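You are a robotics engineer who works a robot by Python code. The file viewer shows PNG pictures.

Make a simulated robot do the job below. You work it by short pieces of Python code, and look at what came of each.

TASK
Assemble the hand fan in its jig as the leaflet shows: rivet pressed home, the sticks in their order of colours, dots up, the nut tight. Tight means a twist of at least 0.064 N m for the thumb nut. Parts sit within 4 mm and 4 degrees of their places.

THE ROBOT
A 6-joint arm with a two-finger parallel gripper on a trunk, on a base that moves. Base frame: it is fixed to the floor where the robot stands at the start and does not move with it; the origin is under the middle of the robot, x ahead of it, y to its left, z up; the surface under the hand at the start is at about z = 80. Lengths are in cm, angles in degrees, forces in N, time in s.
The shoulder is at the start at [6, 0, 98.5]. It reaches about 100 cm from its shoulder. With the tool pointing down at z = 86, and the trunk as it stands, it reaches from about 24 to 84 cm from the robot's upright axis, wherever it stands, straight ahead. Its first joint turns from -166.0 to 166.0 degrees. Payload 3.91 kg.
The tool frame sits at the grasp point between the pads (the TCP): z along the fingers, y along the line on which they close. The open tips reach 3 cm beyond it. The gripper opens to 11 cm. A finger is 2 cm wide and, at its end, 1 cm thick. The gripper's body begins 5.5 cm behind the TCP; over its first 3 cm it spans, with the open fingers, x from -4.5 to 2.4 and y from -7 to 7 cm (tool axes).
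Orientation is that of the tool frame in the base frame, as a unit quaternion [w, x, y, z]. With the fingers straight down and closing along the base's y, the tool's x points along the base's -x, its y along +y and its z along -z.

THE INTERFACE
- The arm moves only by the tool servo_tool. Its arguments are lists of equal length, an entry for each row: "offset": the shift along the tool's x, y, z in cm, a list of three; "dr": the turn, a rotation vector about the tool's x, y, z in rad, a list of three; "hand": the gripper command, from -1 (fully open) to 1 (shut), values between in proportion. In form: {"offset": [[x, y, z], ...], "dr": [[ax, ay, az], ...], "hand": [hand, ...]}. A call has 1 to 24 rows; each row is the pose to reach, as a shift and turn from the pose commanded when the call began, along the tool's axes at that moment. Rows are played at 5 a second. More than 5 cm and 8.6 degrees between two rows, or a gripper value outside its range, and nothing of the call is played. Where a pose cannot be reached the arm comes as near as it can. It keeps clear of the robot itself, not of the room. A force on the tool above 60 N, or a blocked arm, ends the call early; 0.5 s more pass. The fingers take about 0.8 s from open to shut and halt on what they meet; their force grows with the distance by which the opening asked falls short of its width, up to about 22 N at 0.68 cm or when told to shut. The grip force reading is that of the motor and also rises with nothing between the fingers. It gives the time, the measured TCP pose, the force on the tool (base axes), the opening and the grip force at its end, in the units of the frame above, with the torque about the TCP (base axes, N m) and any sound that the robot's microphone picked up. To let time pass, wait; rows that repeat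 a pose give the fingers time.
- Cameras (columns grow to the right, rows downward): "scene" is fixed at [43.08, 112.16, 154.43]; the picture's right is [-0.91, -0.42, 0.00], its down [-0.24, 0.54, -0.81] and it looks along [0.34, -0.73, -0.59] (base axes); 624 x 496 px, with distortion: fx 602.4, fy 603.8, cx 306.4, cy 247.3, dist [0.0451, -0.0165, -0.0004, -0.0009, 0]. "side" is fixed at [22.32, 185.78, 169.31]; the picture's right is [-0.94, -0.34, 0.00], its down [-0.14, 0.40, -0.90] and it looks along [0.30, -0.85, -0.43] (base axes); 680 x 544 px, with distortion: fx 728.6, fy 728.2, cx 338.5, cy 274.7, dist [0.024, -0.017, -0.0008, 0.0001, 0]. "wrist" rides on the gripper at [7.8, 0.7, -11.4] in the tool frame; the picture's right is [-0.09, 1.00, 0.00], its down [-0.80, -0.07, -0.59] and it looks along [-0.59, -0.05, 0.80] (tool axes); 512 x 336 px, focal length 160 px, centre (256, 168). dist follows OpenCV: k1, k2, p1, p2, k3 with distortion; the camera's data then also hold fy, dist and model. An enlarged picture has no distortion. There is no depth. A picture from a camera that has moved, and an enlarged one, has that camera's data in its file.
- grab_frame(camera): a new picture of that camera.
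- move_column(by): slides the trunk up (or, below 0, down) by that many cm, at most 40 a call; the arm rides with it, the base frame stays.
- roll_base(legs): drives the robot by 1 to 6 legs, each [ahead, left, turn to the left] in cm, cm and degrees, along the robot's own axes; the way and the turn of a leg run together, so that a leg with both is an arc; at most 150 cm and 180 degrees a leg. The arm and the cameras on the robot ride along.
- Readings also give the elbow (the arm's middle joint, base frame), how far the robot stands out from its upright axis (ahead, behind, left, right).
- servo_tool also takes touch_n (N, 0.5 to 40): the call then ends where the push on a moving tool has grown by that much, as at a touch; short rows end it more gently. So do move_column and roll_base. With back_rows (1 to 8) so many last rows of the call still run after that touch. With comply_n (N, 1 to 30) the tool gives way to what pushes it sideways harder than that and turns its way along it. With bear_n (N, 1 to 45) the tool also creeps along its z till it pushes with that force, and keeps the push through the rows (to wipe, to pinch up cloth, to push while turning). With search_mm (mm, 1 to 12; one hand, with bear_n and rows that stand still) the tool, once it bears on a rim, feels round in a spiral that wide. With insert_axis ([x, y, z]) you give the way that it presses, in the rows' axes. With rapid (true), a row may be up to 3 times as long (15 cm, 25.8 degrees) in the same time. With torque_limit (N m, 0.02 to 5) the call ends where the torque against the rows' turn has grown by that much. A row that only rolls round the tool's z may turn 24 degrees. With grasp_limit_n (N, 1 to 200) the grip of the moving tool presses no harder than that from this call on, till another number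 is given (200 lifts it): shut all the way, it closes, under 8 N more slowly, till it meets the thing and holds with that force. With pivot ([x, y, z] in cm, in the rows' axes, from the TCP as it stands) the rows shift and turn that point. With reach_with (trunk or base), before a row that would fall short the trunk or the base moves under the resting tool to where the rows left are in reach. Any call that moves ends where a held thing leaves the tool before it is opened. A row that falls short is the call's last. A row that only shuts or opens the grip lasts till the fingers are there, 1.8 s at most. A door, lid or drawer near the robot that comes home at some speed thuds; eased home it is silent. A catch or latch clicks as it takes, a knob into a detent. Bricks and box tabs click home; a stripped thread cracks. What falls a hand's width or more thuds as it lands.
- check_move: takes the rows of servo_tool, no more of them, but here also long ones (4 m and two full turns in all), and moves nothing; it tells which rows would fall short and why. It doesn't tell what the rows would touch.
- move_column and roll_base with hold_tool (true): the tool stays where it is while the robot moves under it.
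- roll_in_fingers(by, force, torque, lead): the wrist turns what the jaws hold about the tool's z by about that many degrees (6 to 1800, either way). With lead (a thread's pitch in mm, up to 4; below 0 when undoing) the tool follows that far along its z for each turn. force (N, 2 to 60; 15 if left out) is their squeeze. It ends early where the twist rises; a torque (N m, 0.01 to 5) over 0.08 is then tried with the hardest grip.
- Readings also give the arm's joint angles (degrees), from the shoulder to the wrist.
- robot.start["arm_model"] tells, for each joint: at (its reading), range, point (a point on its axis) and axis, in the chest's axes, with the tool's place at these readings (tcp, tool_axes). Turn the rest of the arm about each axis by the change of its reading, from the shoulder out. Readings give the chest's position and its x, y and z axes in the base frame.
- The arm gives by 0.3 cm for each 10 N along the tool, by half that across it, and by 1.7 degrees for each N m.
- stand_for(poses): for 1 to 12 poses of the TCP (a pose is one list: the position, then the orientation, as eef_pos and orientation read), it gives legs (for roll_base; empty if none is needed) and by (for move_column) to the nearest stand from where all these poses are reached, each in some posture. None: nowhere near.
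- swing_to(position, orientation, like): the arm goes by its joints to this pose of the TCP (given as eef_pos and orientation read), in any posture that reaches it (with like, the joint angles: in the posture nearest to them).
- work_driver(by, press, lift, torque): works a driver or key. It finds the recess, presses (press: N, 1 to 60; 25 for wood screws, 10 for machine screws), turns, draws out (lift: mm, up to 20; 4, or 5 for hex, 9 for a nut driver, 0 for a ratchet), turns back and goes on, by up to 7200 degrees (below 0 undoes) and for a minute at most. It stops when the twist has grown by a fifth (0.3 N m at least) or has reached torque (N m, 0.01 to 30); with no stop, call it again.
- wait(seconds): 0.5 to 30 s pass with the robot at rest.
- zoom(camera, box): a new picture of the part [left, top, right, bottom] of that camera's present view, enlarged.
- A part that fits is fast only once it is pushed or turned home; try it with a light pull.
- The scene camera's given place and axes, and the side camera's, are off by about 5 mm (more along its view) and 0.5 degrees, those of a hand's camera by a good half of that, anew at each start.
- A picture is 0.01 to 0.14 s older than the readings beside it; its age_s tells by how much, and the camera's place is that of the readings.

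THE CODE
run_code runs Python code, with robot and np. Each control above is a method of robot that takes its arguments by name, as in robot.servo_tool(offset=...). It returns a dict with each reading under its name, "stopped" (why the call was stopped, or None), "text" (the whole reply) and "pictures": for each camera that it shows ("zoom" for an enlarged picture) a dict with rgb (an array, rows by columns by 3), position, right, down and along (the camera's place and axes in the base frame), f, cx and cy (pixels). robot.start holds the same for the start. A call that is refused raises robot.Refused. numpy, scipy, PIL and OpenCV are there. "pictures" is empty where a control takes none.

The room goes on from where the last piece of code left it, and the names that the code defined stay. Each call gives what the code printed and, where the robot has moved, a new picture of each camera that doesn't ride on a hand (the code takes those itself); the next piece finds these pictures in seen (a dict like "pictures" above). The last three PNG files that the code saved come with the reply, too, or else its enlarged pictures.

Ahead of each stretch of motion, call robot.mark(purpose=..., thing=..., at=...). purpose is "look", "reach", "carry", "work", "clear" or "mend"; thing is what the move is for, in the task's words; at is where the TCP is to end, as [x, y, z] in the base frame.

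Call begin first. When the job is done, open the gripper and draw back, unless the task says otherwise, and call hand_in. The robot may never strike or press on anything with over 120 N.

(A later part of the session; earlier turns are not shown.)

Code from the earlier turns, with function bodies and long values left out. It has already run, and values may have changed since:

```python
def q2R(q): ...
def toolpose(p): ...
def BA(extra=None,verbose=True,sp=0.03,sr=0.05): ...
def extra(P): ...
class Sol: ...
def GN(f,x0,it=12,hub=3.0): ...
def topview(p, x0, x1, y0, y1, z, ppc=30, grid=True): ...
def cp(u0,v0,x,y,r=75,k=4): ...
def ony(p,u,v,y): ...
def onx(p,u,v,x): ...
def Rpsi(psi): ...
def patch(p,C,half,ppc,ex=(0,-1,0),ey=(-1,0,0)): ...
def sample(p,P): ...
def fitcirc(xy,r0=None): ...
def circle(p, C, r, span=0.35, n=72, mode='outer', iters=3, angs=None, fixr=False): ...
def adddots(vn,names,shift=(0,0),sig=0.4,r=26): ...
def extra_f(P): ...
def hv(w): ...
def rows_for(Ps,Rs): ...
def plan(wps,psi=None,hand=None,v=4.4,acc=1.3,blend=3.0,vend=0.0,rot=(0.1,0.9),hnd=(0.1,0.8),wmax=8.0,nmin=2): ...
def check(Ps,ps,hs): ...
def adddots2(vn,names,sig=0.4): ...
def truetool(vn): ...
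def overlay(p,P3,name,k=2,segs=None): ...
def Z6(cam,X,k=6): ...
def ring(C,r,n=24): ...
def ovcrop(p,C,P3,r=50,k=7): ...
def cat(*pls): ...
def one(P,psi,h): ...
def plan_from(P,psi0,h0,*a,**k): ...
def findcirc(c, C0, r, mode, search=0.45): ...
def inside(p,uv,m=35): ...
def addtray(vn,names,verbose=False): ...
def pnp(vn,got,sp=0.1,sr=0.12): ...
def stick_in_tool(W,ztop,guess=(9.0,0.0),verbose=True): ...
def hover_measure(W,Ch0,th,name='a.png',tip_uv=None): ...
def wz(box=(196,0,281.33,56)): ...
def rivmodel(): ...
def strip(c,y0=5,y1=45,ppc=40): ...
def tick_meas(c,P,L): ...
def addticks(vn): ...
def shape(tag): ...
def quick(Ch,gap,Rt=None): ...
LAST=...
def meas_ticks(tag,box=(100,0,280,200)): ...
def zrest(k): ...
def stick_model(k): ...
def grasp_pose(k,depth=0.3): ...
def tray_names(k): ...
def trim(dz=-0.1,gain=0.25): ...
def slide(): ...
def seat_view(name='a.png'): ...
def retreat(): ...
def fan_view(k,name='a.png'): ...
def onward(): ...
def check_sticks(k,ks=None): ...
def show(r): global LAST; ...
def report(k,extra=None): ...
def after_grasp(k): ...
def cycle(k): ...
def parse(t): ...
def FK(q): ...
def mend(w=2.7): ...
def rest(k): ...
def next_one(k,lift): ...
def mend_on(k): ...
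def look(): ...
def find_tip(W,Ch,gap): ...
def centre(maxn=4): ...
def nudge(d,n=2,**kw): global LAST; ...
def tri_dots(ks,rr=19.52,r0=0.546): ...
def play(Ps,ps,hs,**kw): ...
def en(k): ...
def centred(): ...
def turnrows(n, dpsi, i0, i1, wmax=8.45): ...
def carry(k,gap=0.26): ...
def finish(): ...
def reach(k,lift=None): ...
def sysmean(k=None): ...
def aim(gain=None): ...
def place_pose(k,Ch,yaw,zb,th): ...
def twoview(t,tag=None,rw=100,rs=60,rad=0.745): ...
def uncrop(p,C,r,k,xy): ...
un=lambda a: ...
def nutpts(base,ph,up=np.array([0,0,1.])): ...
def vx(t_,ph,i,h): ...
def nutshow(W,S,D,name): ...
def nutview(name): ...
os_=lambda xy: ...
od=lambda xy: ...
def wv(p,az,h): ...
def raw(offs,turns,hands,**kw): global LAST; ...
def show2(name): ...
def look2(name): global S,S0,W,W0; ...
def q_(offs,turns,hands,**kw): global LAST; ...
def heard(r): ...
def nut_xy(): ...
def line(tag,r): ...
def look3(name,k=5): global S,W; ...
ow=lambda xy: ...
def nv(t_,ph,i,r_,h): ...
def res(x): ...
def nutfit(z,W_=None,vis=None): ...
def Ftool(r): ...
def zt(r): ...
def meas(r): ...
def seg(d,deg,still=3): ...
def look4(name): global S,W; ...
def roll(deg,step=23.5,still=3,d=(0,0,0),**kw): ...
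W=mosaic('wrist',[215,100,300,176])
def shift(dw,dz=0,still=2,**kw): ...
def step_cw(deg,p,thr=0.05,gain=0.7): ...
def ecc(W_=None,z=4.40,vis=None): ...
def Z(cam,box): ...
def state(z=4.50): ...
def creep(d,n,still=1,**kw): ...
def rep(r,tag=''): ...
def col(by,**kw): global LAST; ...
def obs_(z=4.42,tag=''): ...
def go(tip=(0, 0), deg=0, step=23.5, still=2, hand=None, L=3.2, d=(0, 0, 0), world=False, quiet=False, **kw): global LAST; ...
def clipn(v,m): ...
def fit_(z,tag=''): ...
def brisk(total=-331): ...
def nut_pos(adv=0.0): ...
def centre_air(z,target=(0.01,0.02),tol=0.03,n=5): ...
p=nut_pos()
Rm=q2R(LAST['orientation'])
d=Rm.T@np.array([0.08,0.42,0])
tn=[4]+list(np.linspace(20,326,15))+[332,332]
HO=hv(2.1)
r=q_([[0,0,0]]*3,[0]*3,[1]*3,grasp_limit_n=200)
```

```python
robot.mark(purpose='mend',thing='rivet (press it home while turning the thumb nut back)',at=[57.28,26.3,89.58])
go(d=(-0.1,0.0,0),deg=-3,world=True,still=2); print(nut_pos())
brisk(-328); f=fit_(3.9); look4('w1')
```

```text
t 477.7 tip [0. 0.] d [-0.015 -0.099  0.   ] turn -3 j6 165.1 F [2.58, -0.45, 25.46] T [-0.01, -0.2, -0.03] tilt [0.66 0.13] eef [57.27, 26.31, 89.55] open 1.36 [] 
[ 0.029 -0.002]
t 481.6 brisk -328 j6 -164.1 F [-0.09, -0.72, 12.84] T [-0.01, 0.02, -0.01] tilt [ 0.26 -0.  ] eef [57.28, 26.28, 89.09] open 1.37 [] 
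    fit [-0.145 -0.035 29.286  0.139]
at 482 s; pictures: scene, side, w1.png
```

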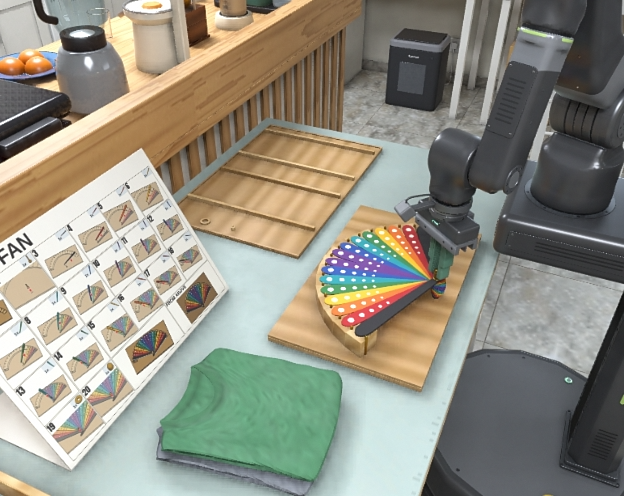

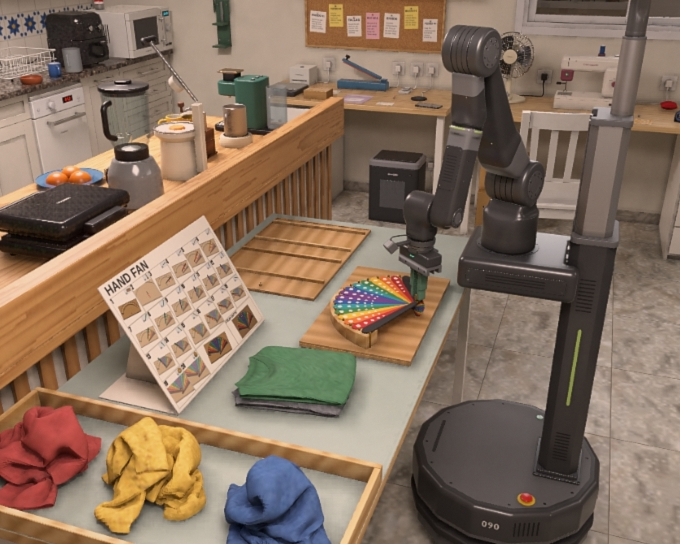

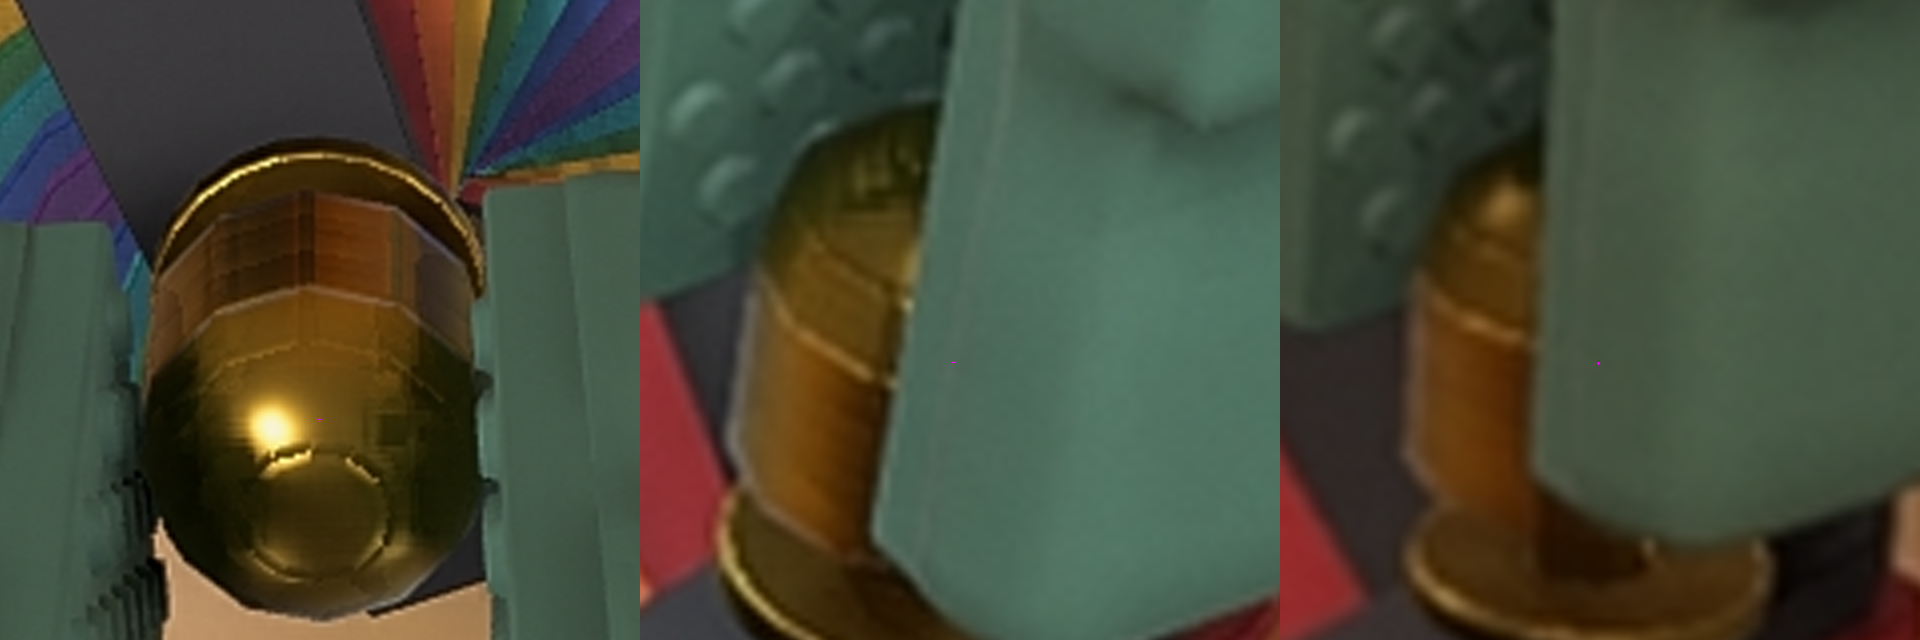

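```python
robot.mark(purpose='mend',thing='thumb nut (light pull)',at=[57.28,26.28,89.3])
Wa=W
col(0.68); look4('w1')
```

```text
t 482.3 col 0.68 j6 -164.0 F [0.0, 0.2, 0.6] T [0.01, 0.0, 0.0] tilt [ 0.2  -0.16] eef [57.18, 26.28, 89.38] open 1.38 []
at 482 s; pictures: scene, side, w1.png
```

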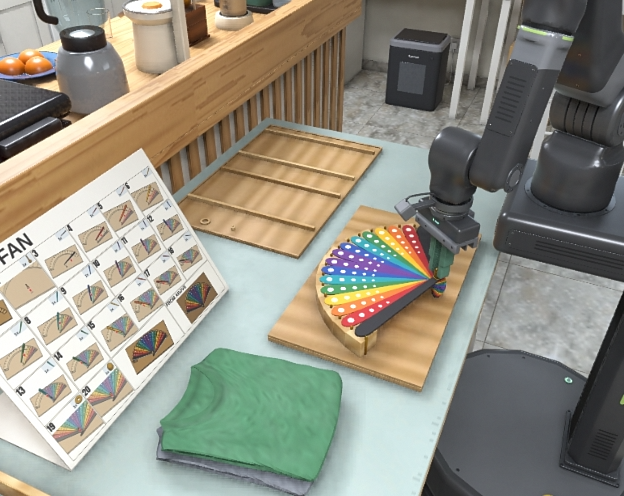

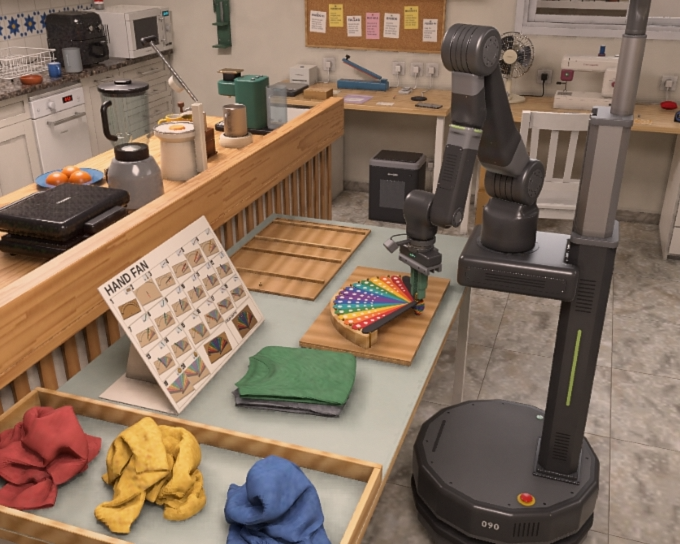

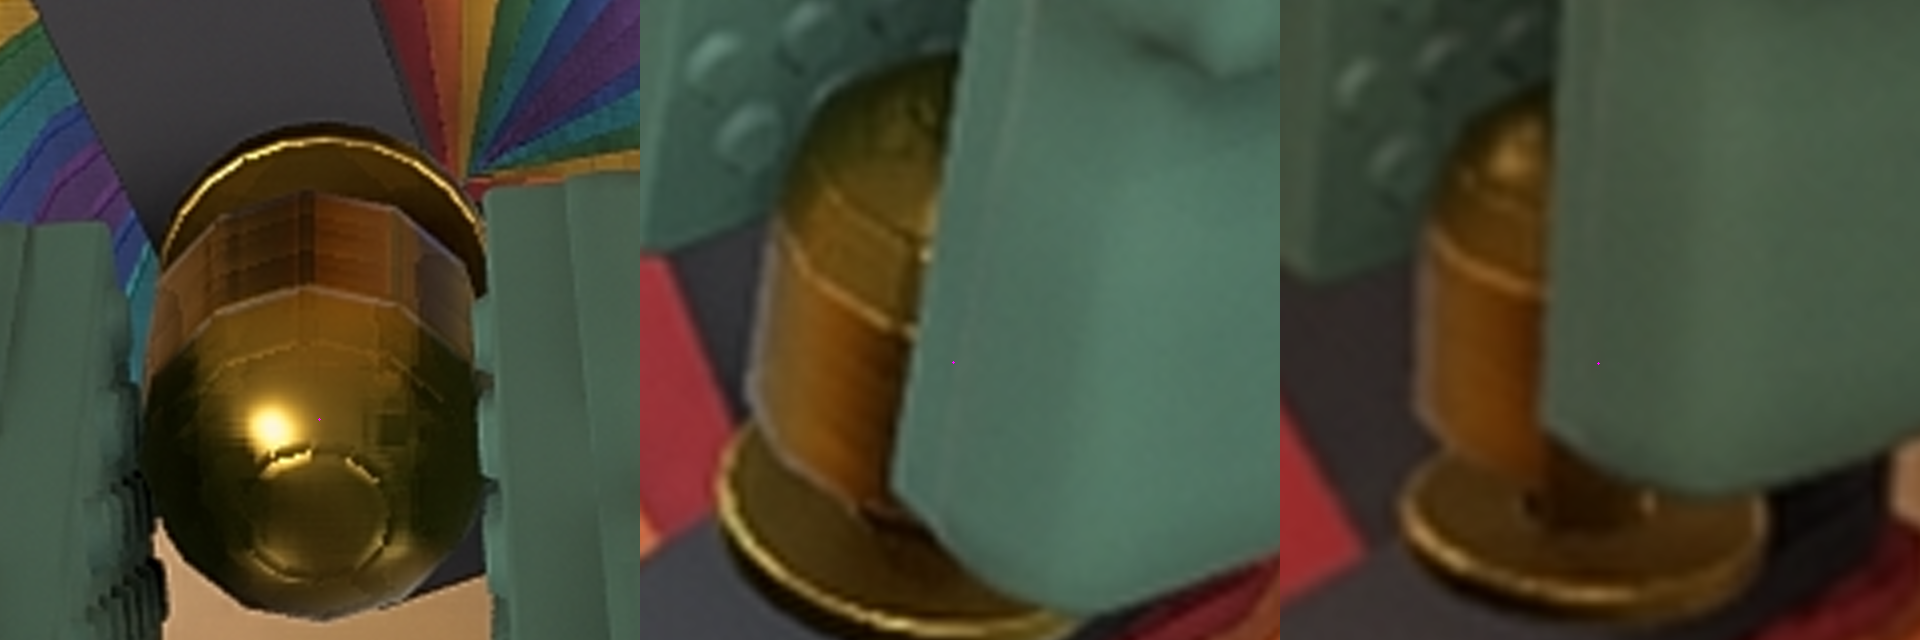

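```python
robot.mark(purpose='mend',thing='rivet (set it down in its socket)',at=[57.25,26.25,90.35])
col(-0.3)
r=q_([[0,0,0]]*2,[0]*2,[hv(2.1)]*2); rep(r)
col(1.35); print(nut_pos()); f=fit_(4.75); look4('w1')
```

```text
t 482.8 col -0.3 j6 -164.1 F [0.2, -0.2, 0.2] T [-0.03, 0.01, 0.02] tilt [ 0.2  -0.16] eef [57.22, 26.38, 89.23] open 1.38 [] 
t 483.9  j6 -164.8 F [0.28, -0.33, -0.05] T [0.01, 0.0, 0.0] tilt [0. 0.] eef [57.26, 26.46, 89.17] open 2.08 [] 
t 484.7 col 1.35 j6 -164.8 F [0.2, 0.0, 0.1] T [0.02, -0.03, -0.03] tilt [0. 0.] eef [57.17, 26.29, 90.62] open 2.08 [] 
[-0.013 -0.106]
    fit [ 0.08  -0.015  2.739  0.142]
at 485 s; pictures: scene, side, w1.png
```

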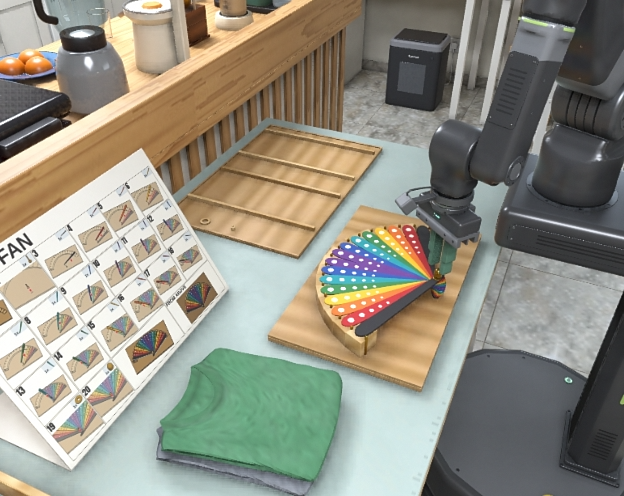

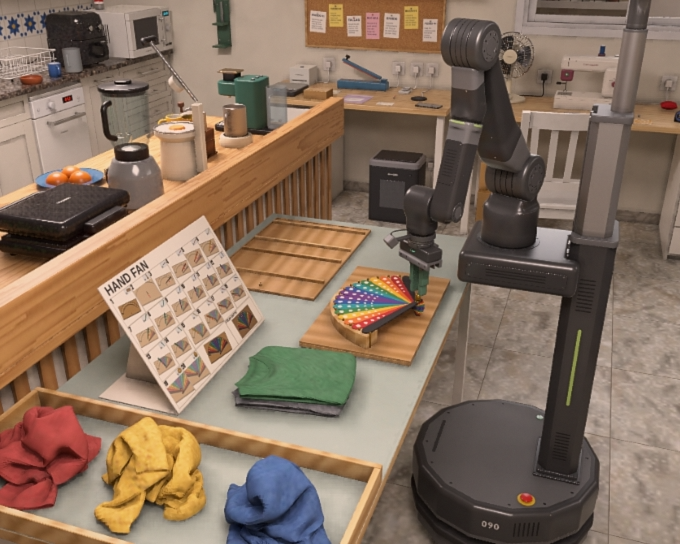

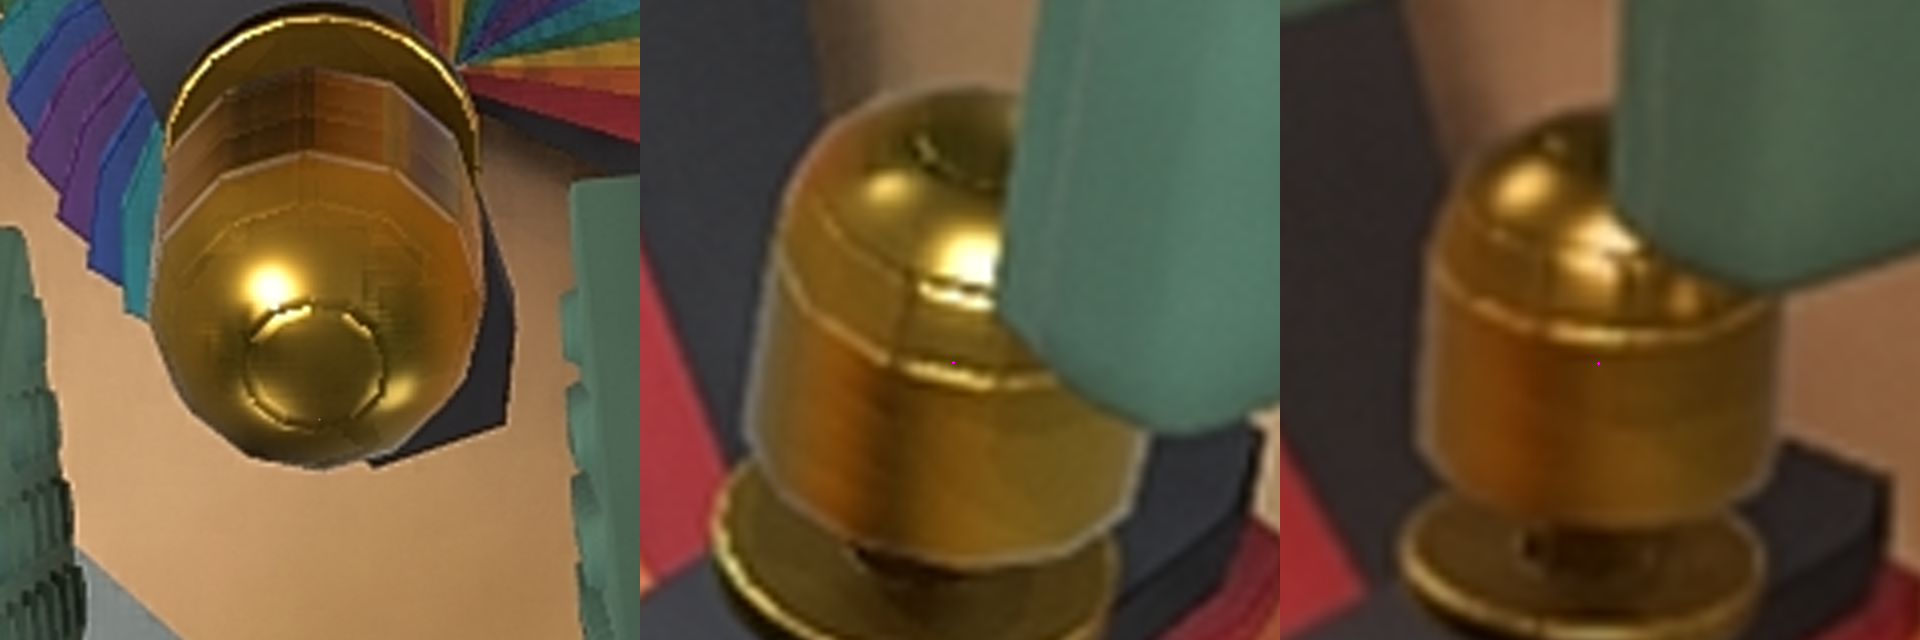

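View /workdir/runs/start0/s1.png

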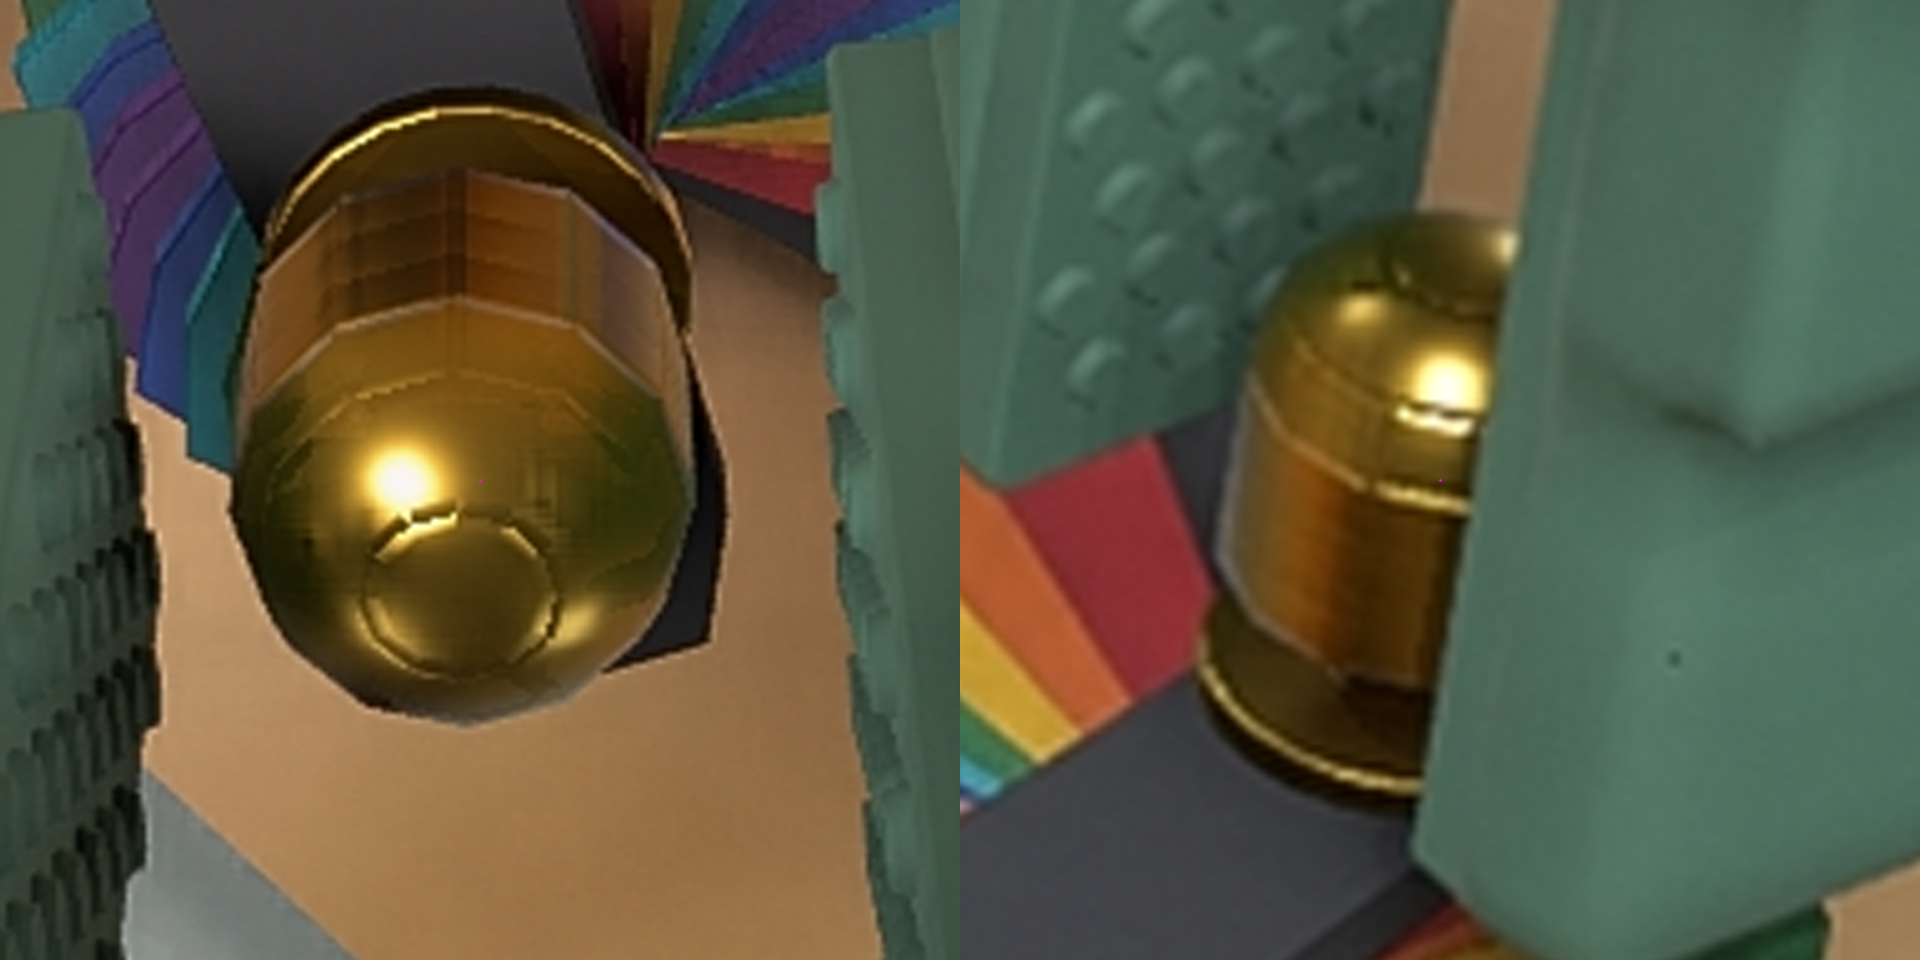

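View /workdir/runs/start0/s3.png

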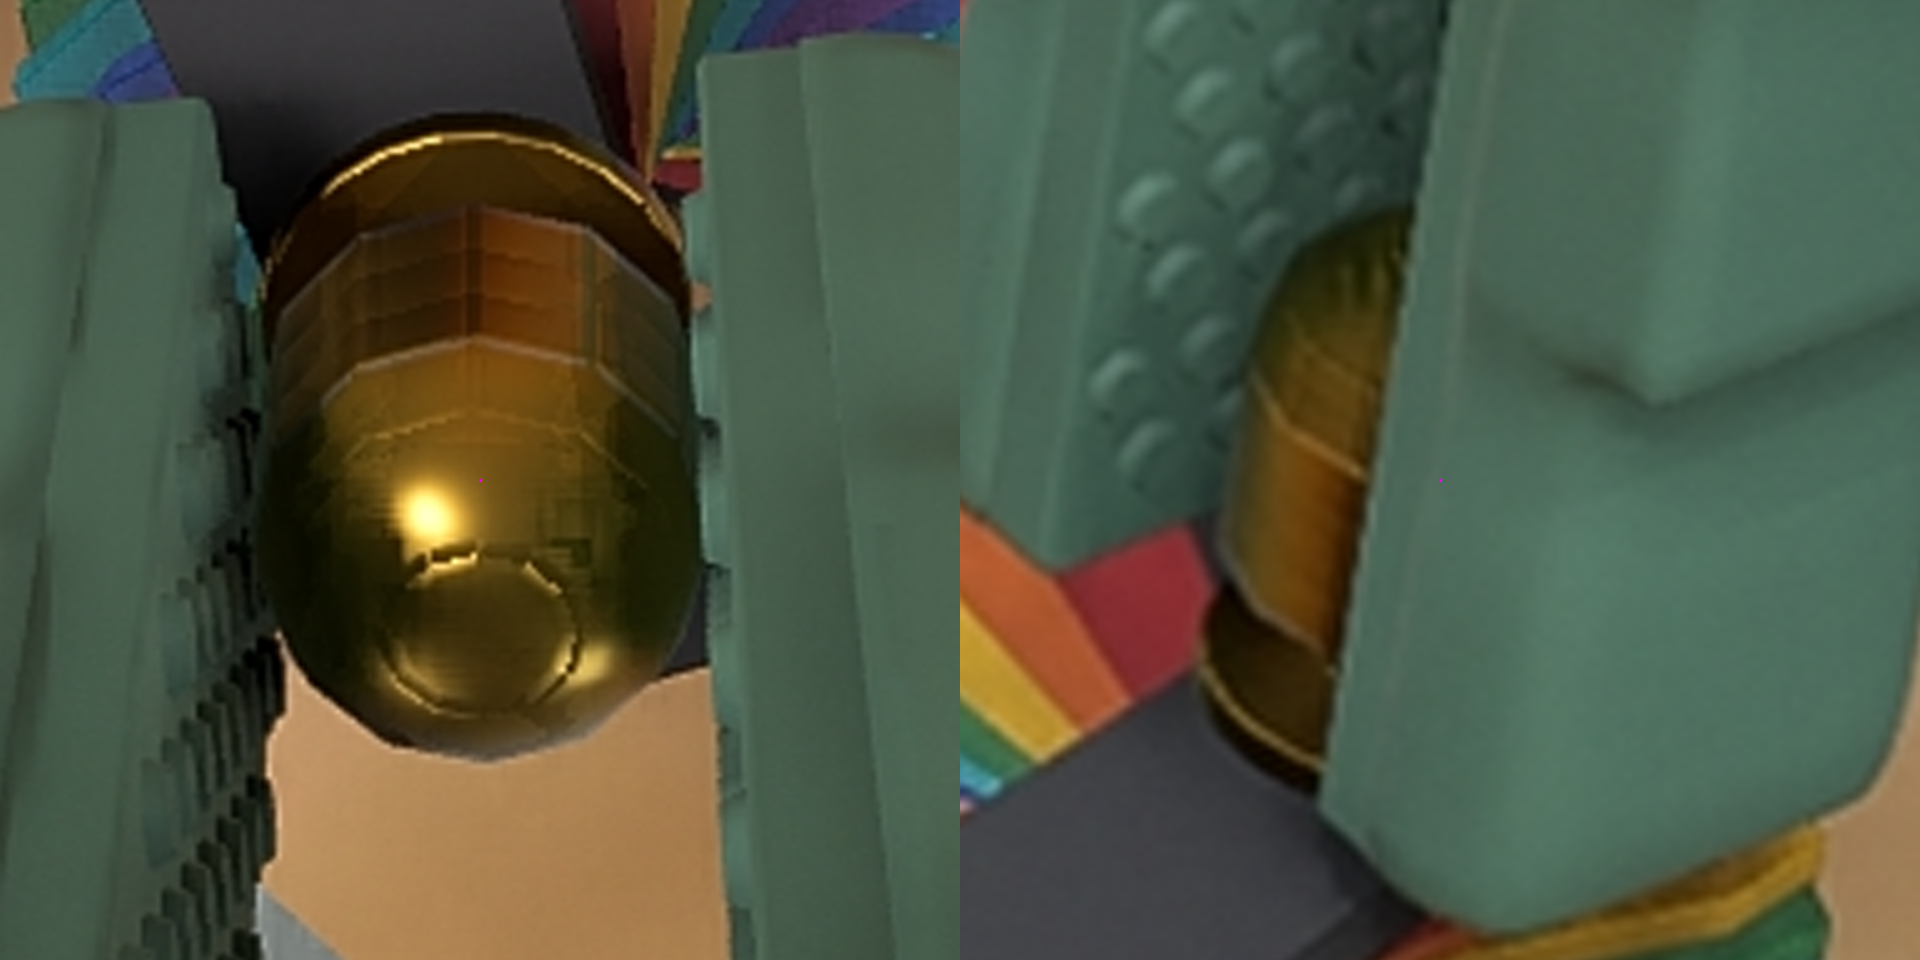

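View /workdir/runs/start0/s4.png

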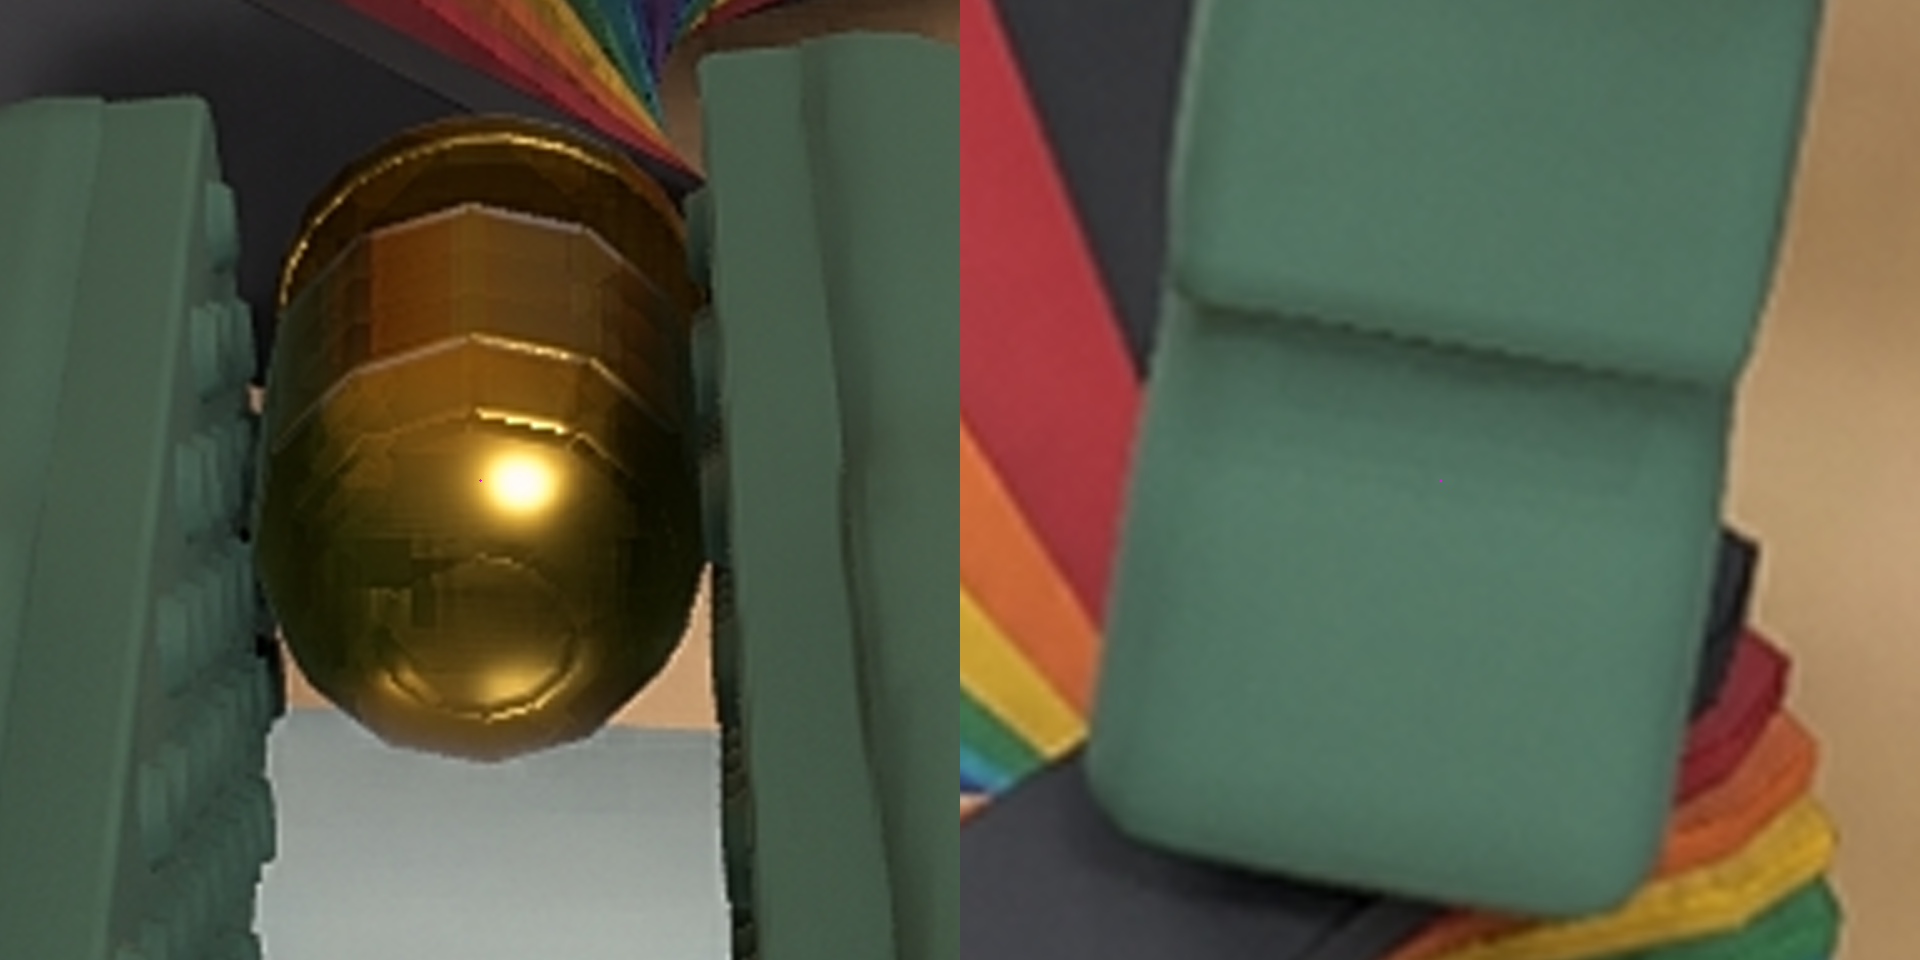

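View /workdir/runs/start0/u2.png

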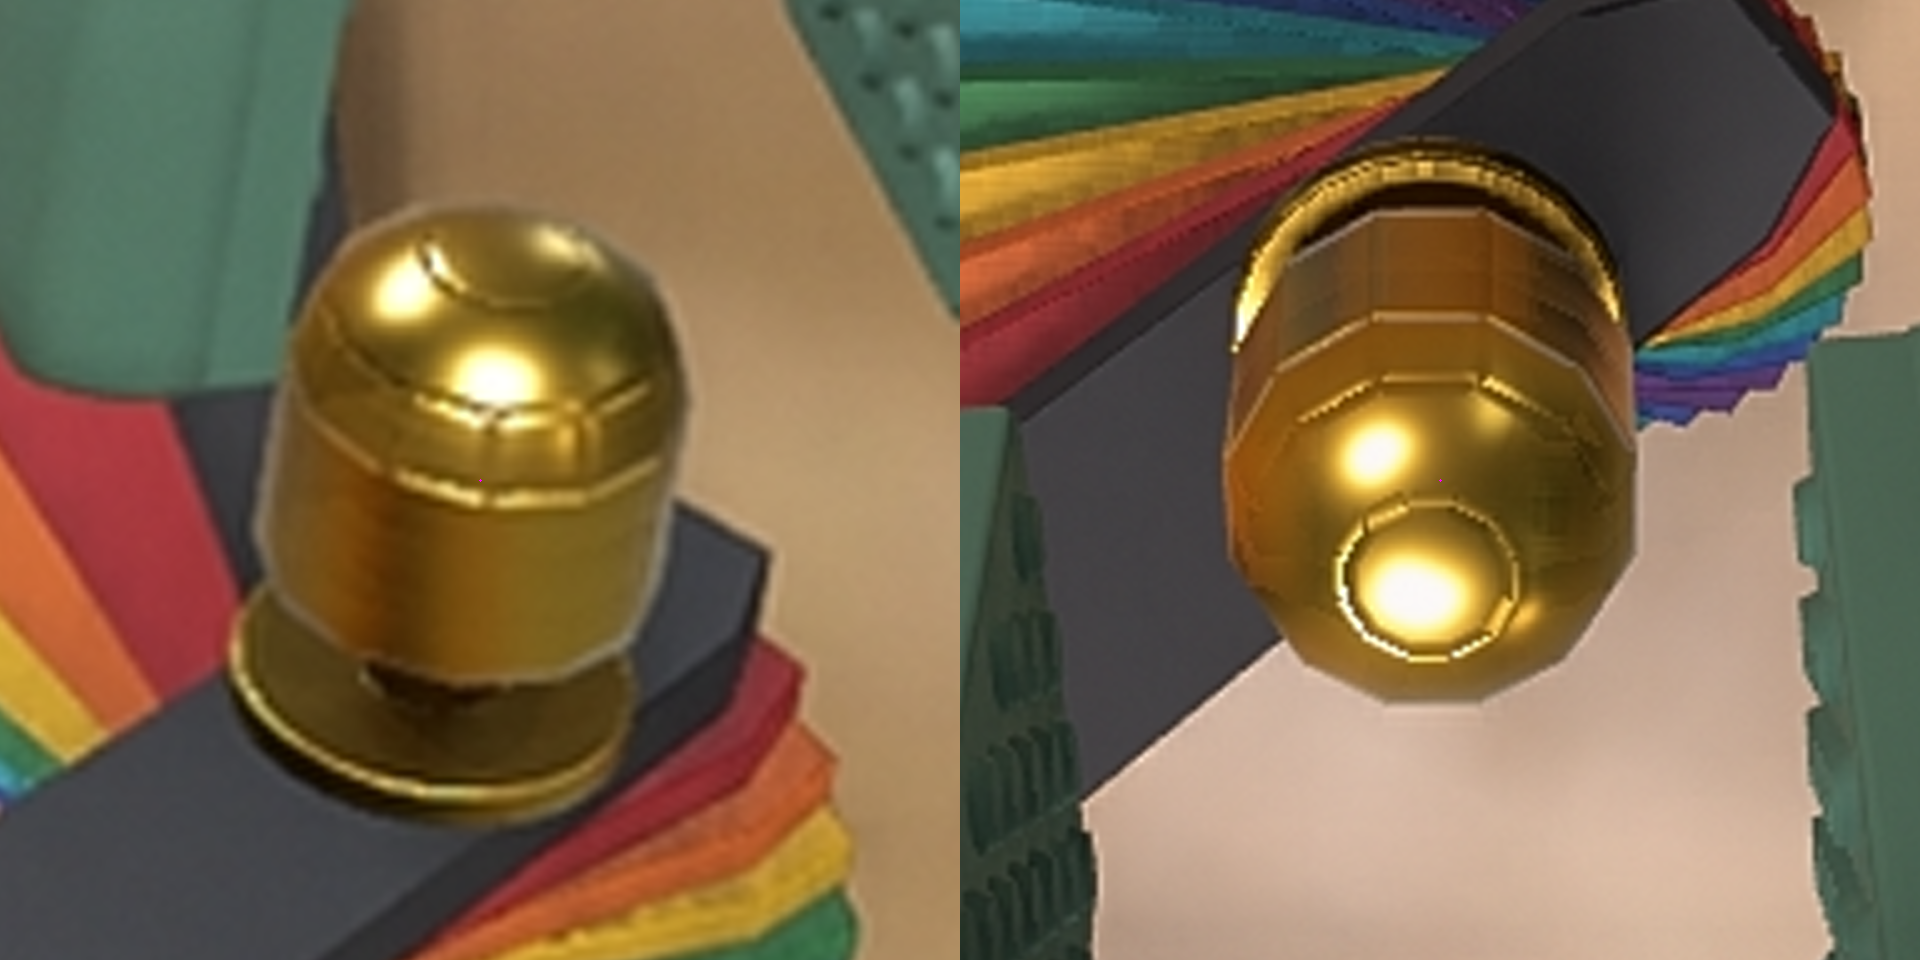

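```python
robot.mark(purpose='work',thing='thumb nut',at=[57.22,26.25,89.2])
col(-1.3); f=fit_(3.5)
r=q_([[0,0,0]]*3,[0]*3,[1]*3); rep(r); H7=1.0
col(-0.45); f=fit_(3.45)
tn=[6]+list(np.linspace(20,315,14))+[327,333]
r=q_([[0,0,0]]*(len(tn)+2),tn+[tn[-1]]*2,[1]*(len(tn)+2),torque_limit=0.05); rep(r); print(r['text']); f=fit_(3.45); print(nut_pos()); look4('w1')
```

```text
t 485.5 col -1.3 j6 -164.8 F [0.3, -1.1, 0.0] T [-0.01, -0.02, 0.02] tilt [0. 0.] eef [57.17, 26.28, 89.24] open 2.08 [] 
    fit [ 0.064 -0.001  2.305  0.142] 
t 486.7  j6 -164.7 F [-0.08, 0.0, 0.39] T [-0.02, 0.02, 0.04] tilt [-0.1  -0.05] eef [57.26, 26.35, 89.25] open 1.37 [] 
t 487.4 col -0.45 j6 -164.7 F [-0.3, 0.2, 10.8] T [0.02, 0.02, -0.01] tilt [0. 0.] eef [57.24, 26.28, 89.04] open 1.38 [] 
    fit [ 0.022 -0.016  2.855  0.141] 
t 491.3  j6 168.1 F [-0.24, -0.44, 7.44] T [0.0, 0.07, 0.0] tilt [0. 0.] eef [57.28, 26.39, 89.09] open 1.37 [] 
time_s: 491.3
eef_pos: [57.28, 26.39, 89.09]
orientation: [0.0, 0.77, 0.638, 0.0]
force: [0.0, 0.0, 7.9]
mean force: [-0.24, -0.44, 7.44]
ft_torque: [0.0, 0.07, 0.0]
opening: 1.37
grip_force: 22.2
joint angles: [-67.4, 42.9, 0.0, 120.5, 0.0, 16.5, 168.1]
elbow: [48.82, 23.87, 145.55]
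joints allow a turn about the tool's z of: [0.0, -340.0]
trunk travel left (down, up): [-51.9, 2.1]
robot x, y, heading: [33.52, 0.11, -0.0]
stands out: [29.9, 28.0, 36.5, 28.0]
chest position: [33.27, 0.2, 110.54]
chest axes: [[1.0, 0.0001, 0.0001], [-0.0001, 1.0, -0.0011], [-0.0001, 0.0011, 1.0]]
    fit [ 0.014 -0.015  0.714  0.142] 
[0.308 0.023]
at 491 s; pictures: scene, side, w1.png
```

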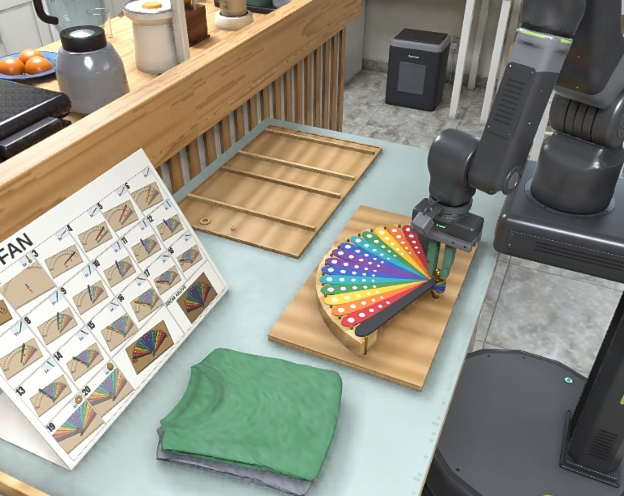

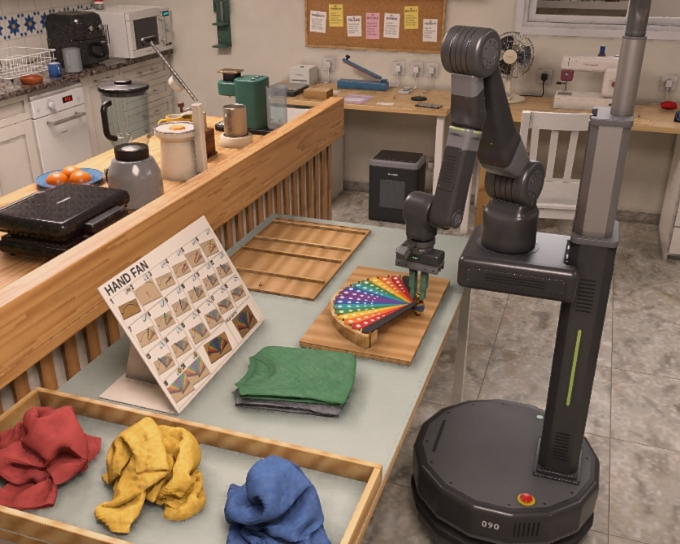

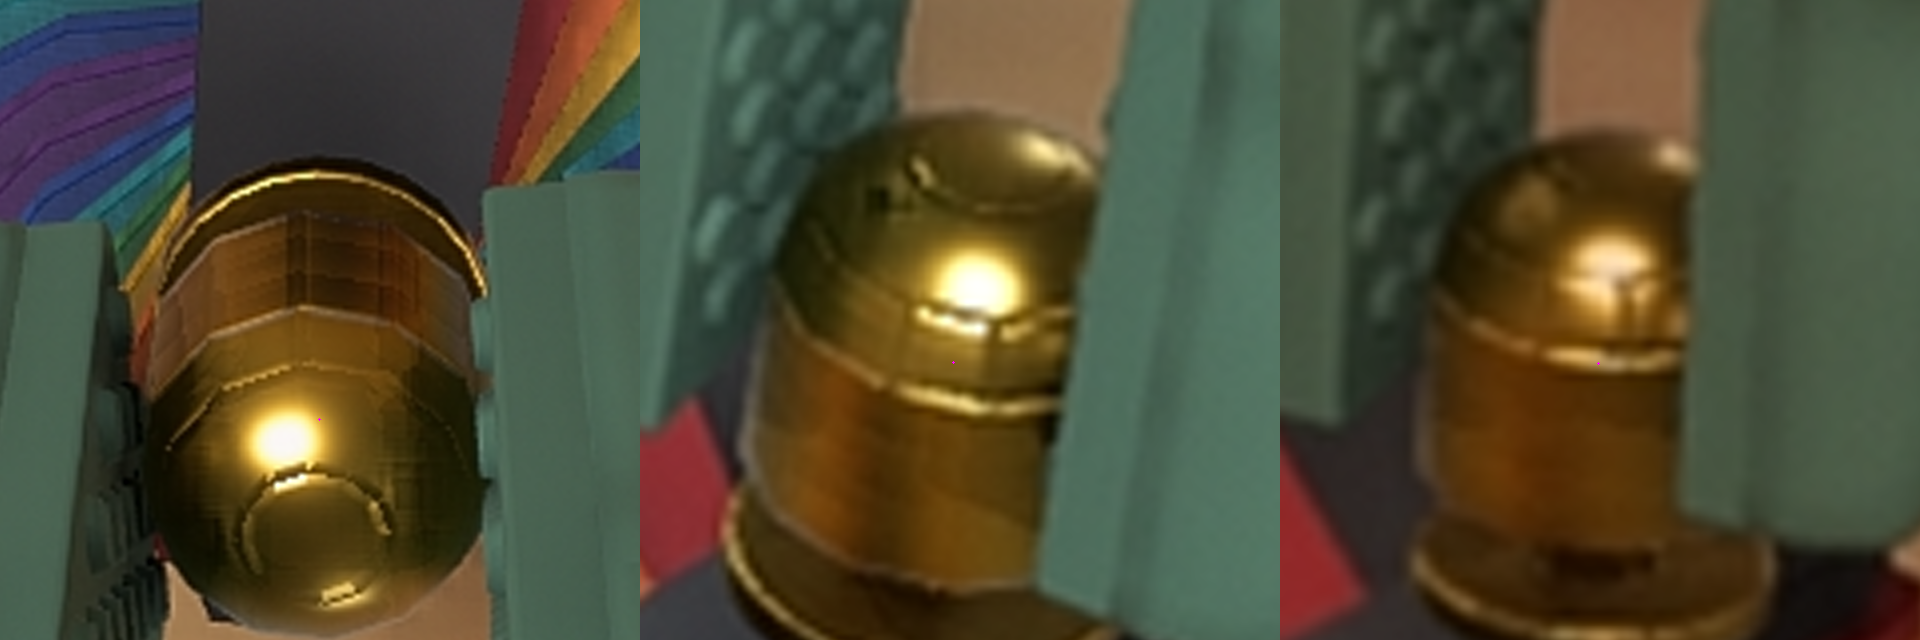

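```python
HO=hv(2.2)
r=q_([[0,0,-0.25]]*2,[0]*2,[HO]*2); rep(r); print(nut_pos()); f=fit_(3.5); look4('w1')
```

```text
t 492.1  j6 168.1 F [0.4, 0.7, 0.6] T [0.03, 0.03, -0.04] tilt [ 0.07 -0.09] eef [57.42, 26.4, 89.06] open 2.2 [] 
[ 0.002 -0.023]
    fit [-0.073 -0.066  1.443  0.141]
at 492 s; pictures: scene, side, w1.png
```

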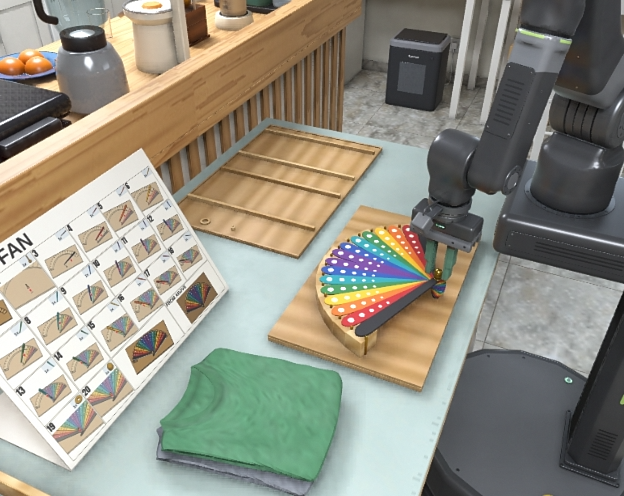

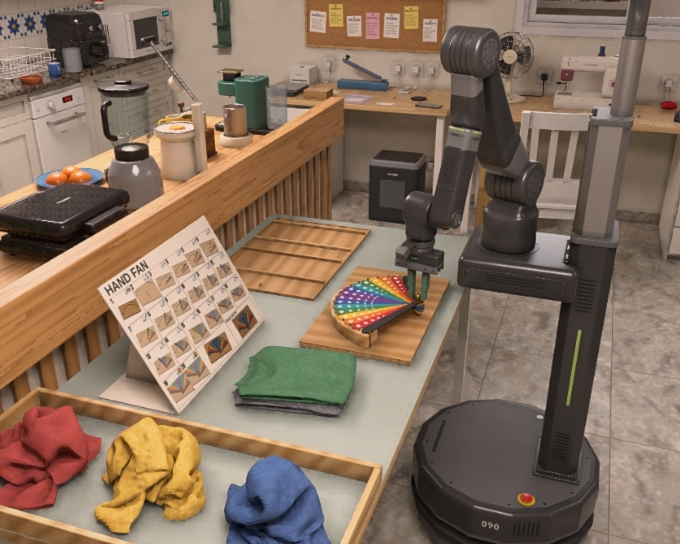

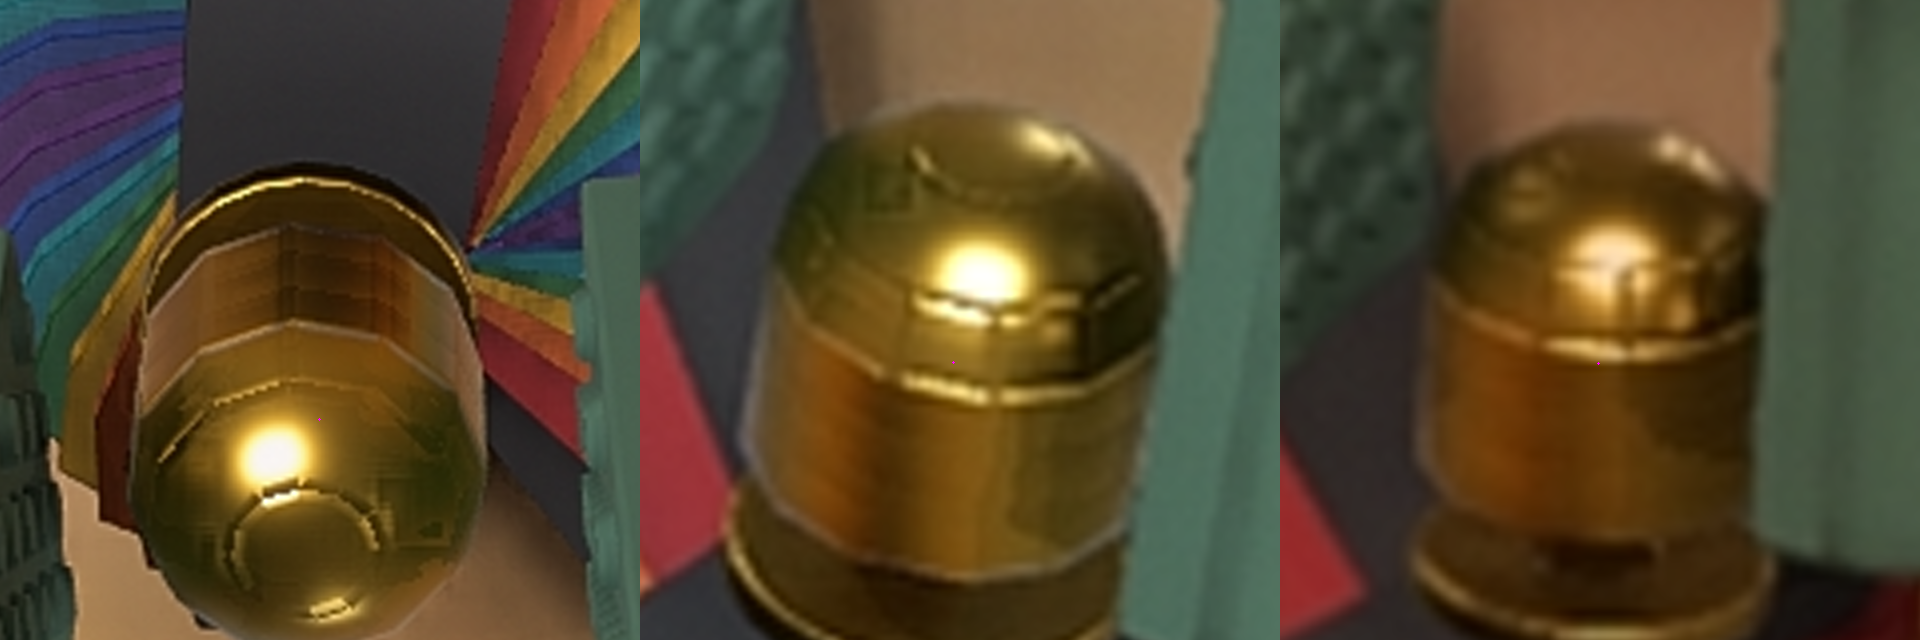

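```python
robot.mark(purpose='mend',thing='rivet (run the thumb nut back to press it home)',at=[57.25,26.28,89.05])
r=q_([[-0.07,-0.04,0]]*4,[0]*4,[HO,1,1,1]); rep(r); f=fit_(3.47); print(nut_pos())
col(-0.38)
brisk(-336); f=fit_(3.45); look4('w1')
```

```text
t 493.2  j6 168.4 F [0.03, 0.7, 0.73] T [0.04, -0.03, -0.04] tilt [ 0.07 -0.09] eef [57.22, 26.25, 89.01] open 1.36 [] 
    fit [ 0.017 -0.012  0.474  0.142] 
[0.265 0.1  ]
t 493.9 col -0.38 j6 168.2 F [-1.1, -0.4, 10.1] T [-0.02, 0.0, -0.01] tilt [ 0.07 -0.09] eef [57.22, 26.23, 88.97] open 1.36 [] 
t 497.7 brisk -336 j6 -167.3 F [1.28, 0.45, 13.24] T [-0.03, -0.06, -0.02] tilt [0.25 0.26] eef [57.2, 26.26, 88.98] open 1.4 ['snap'] 
    fit [-0.027 -0.018  0.039  0.142]
at 498 s; pictures: scene, side, w1.png
```

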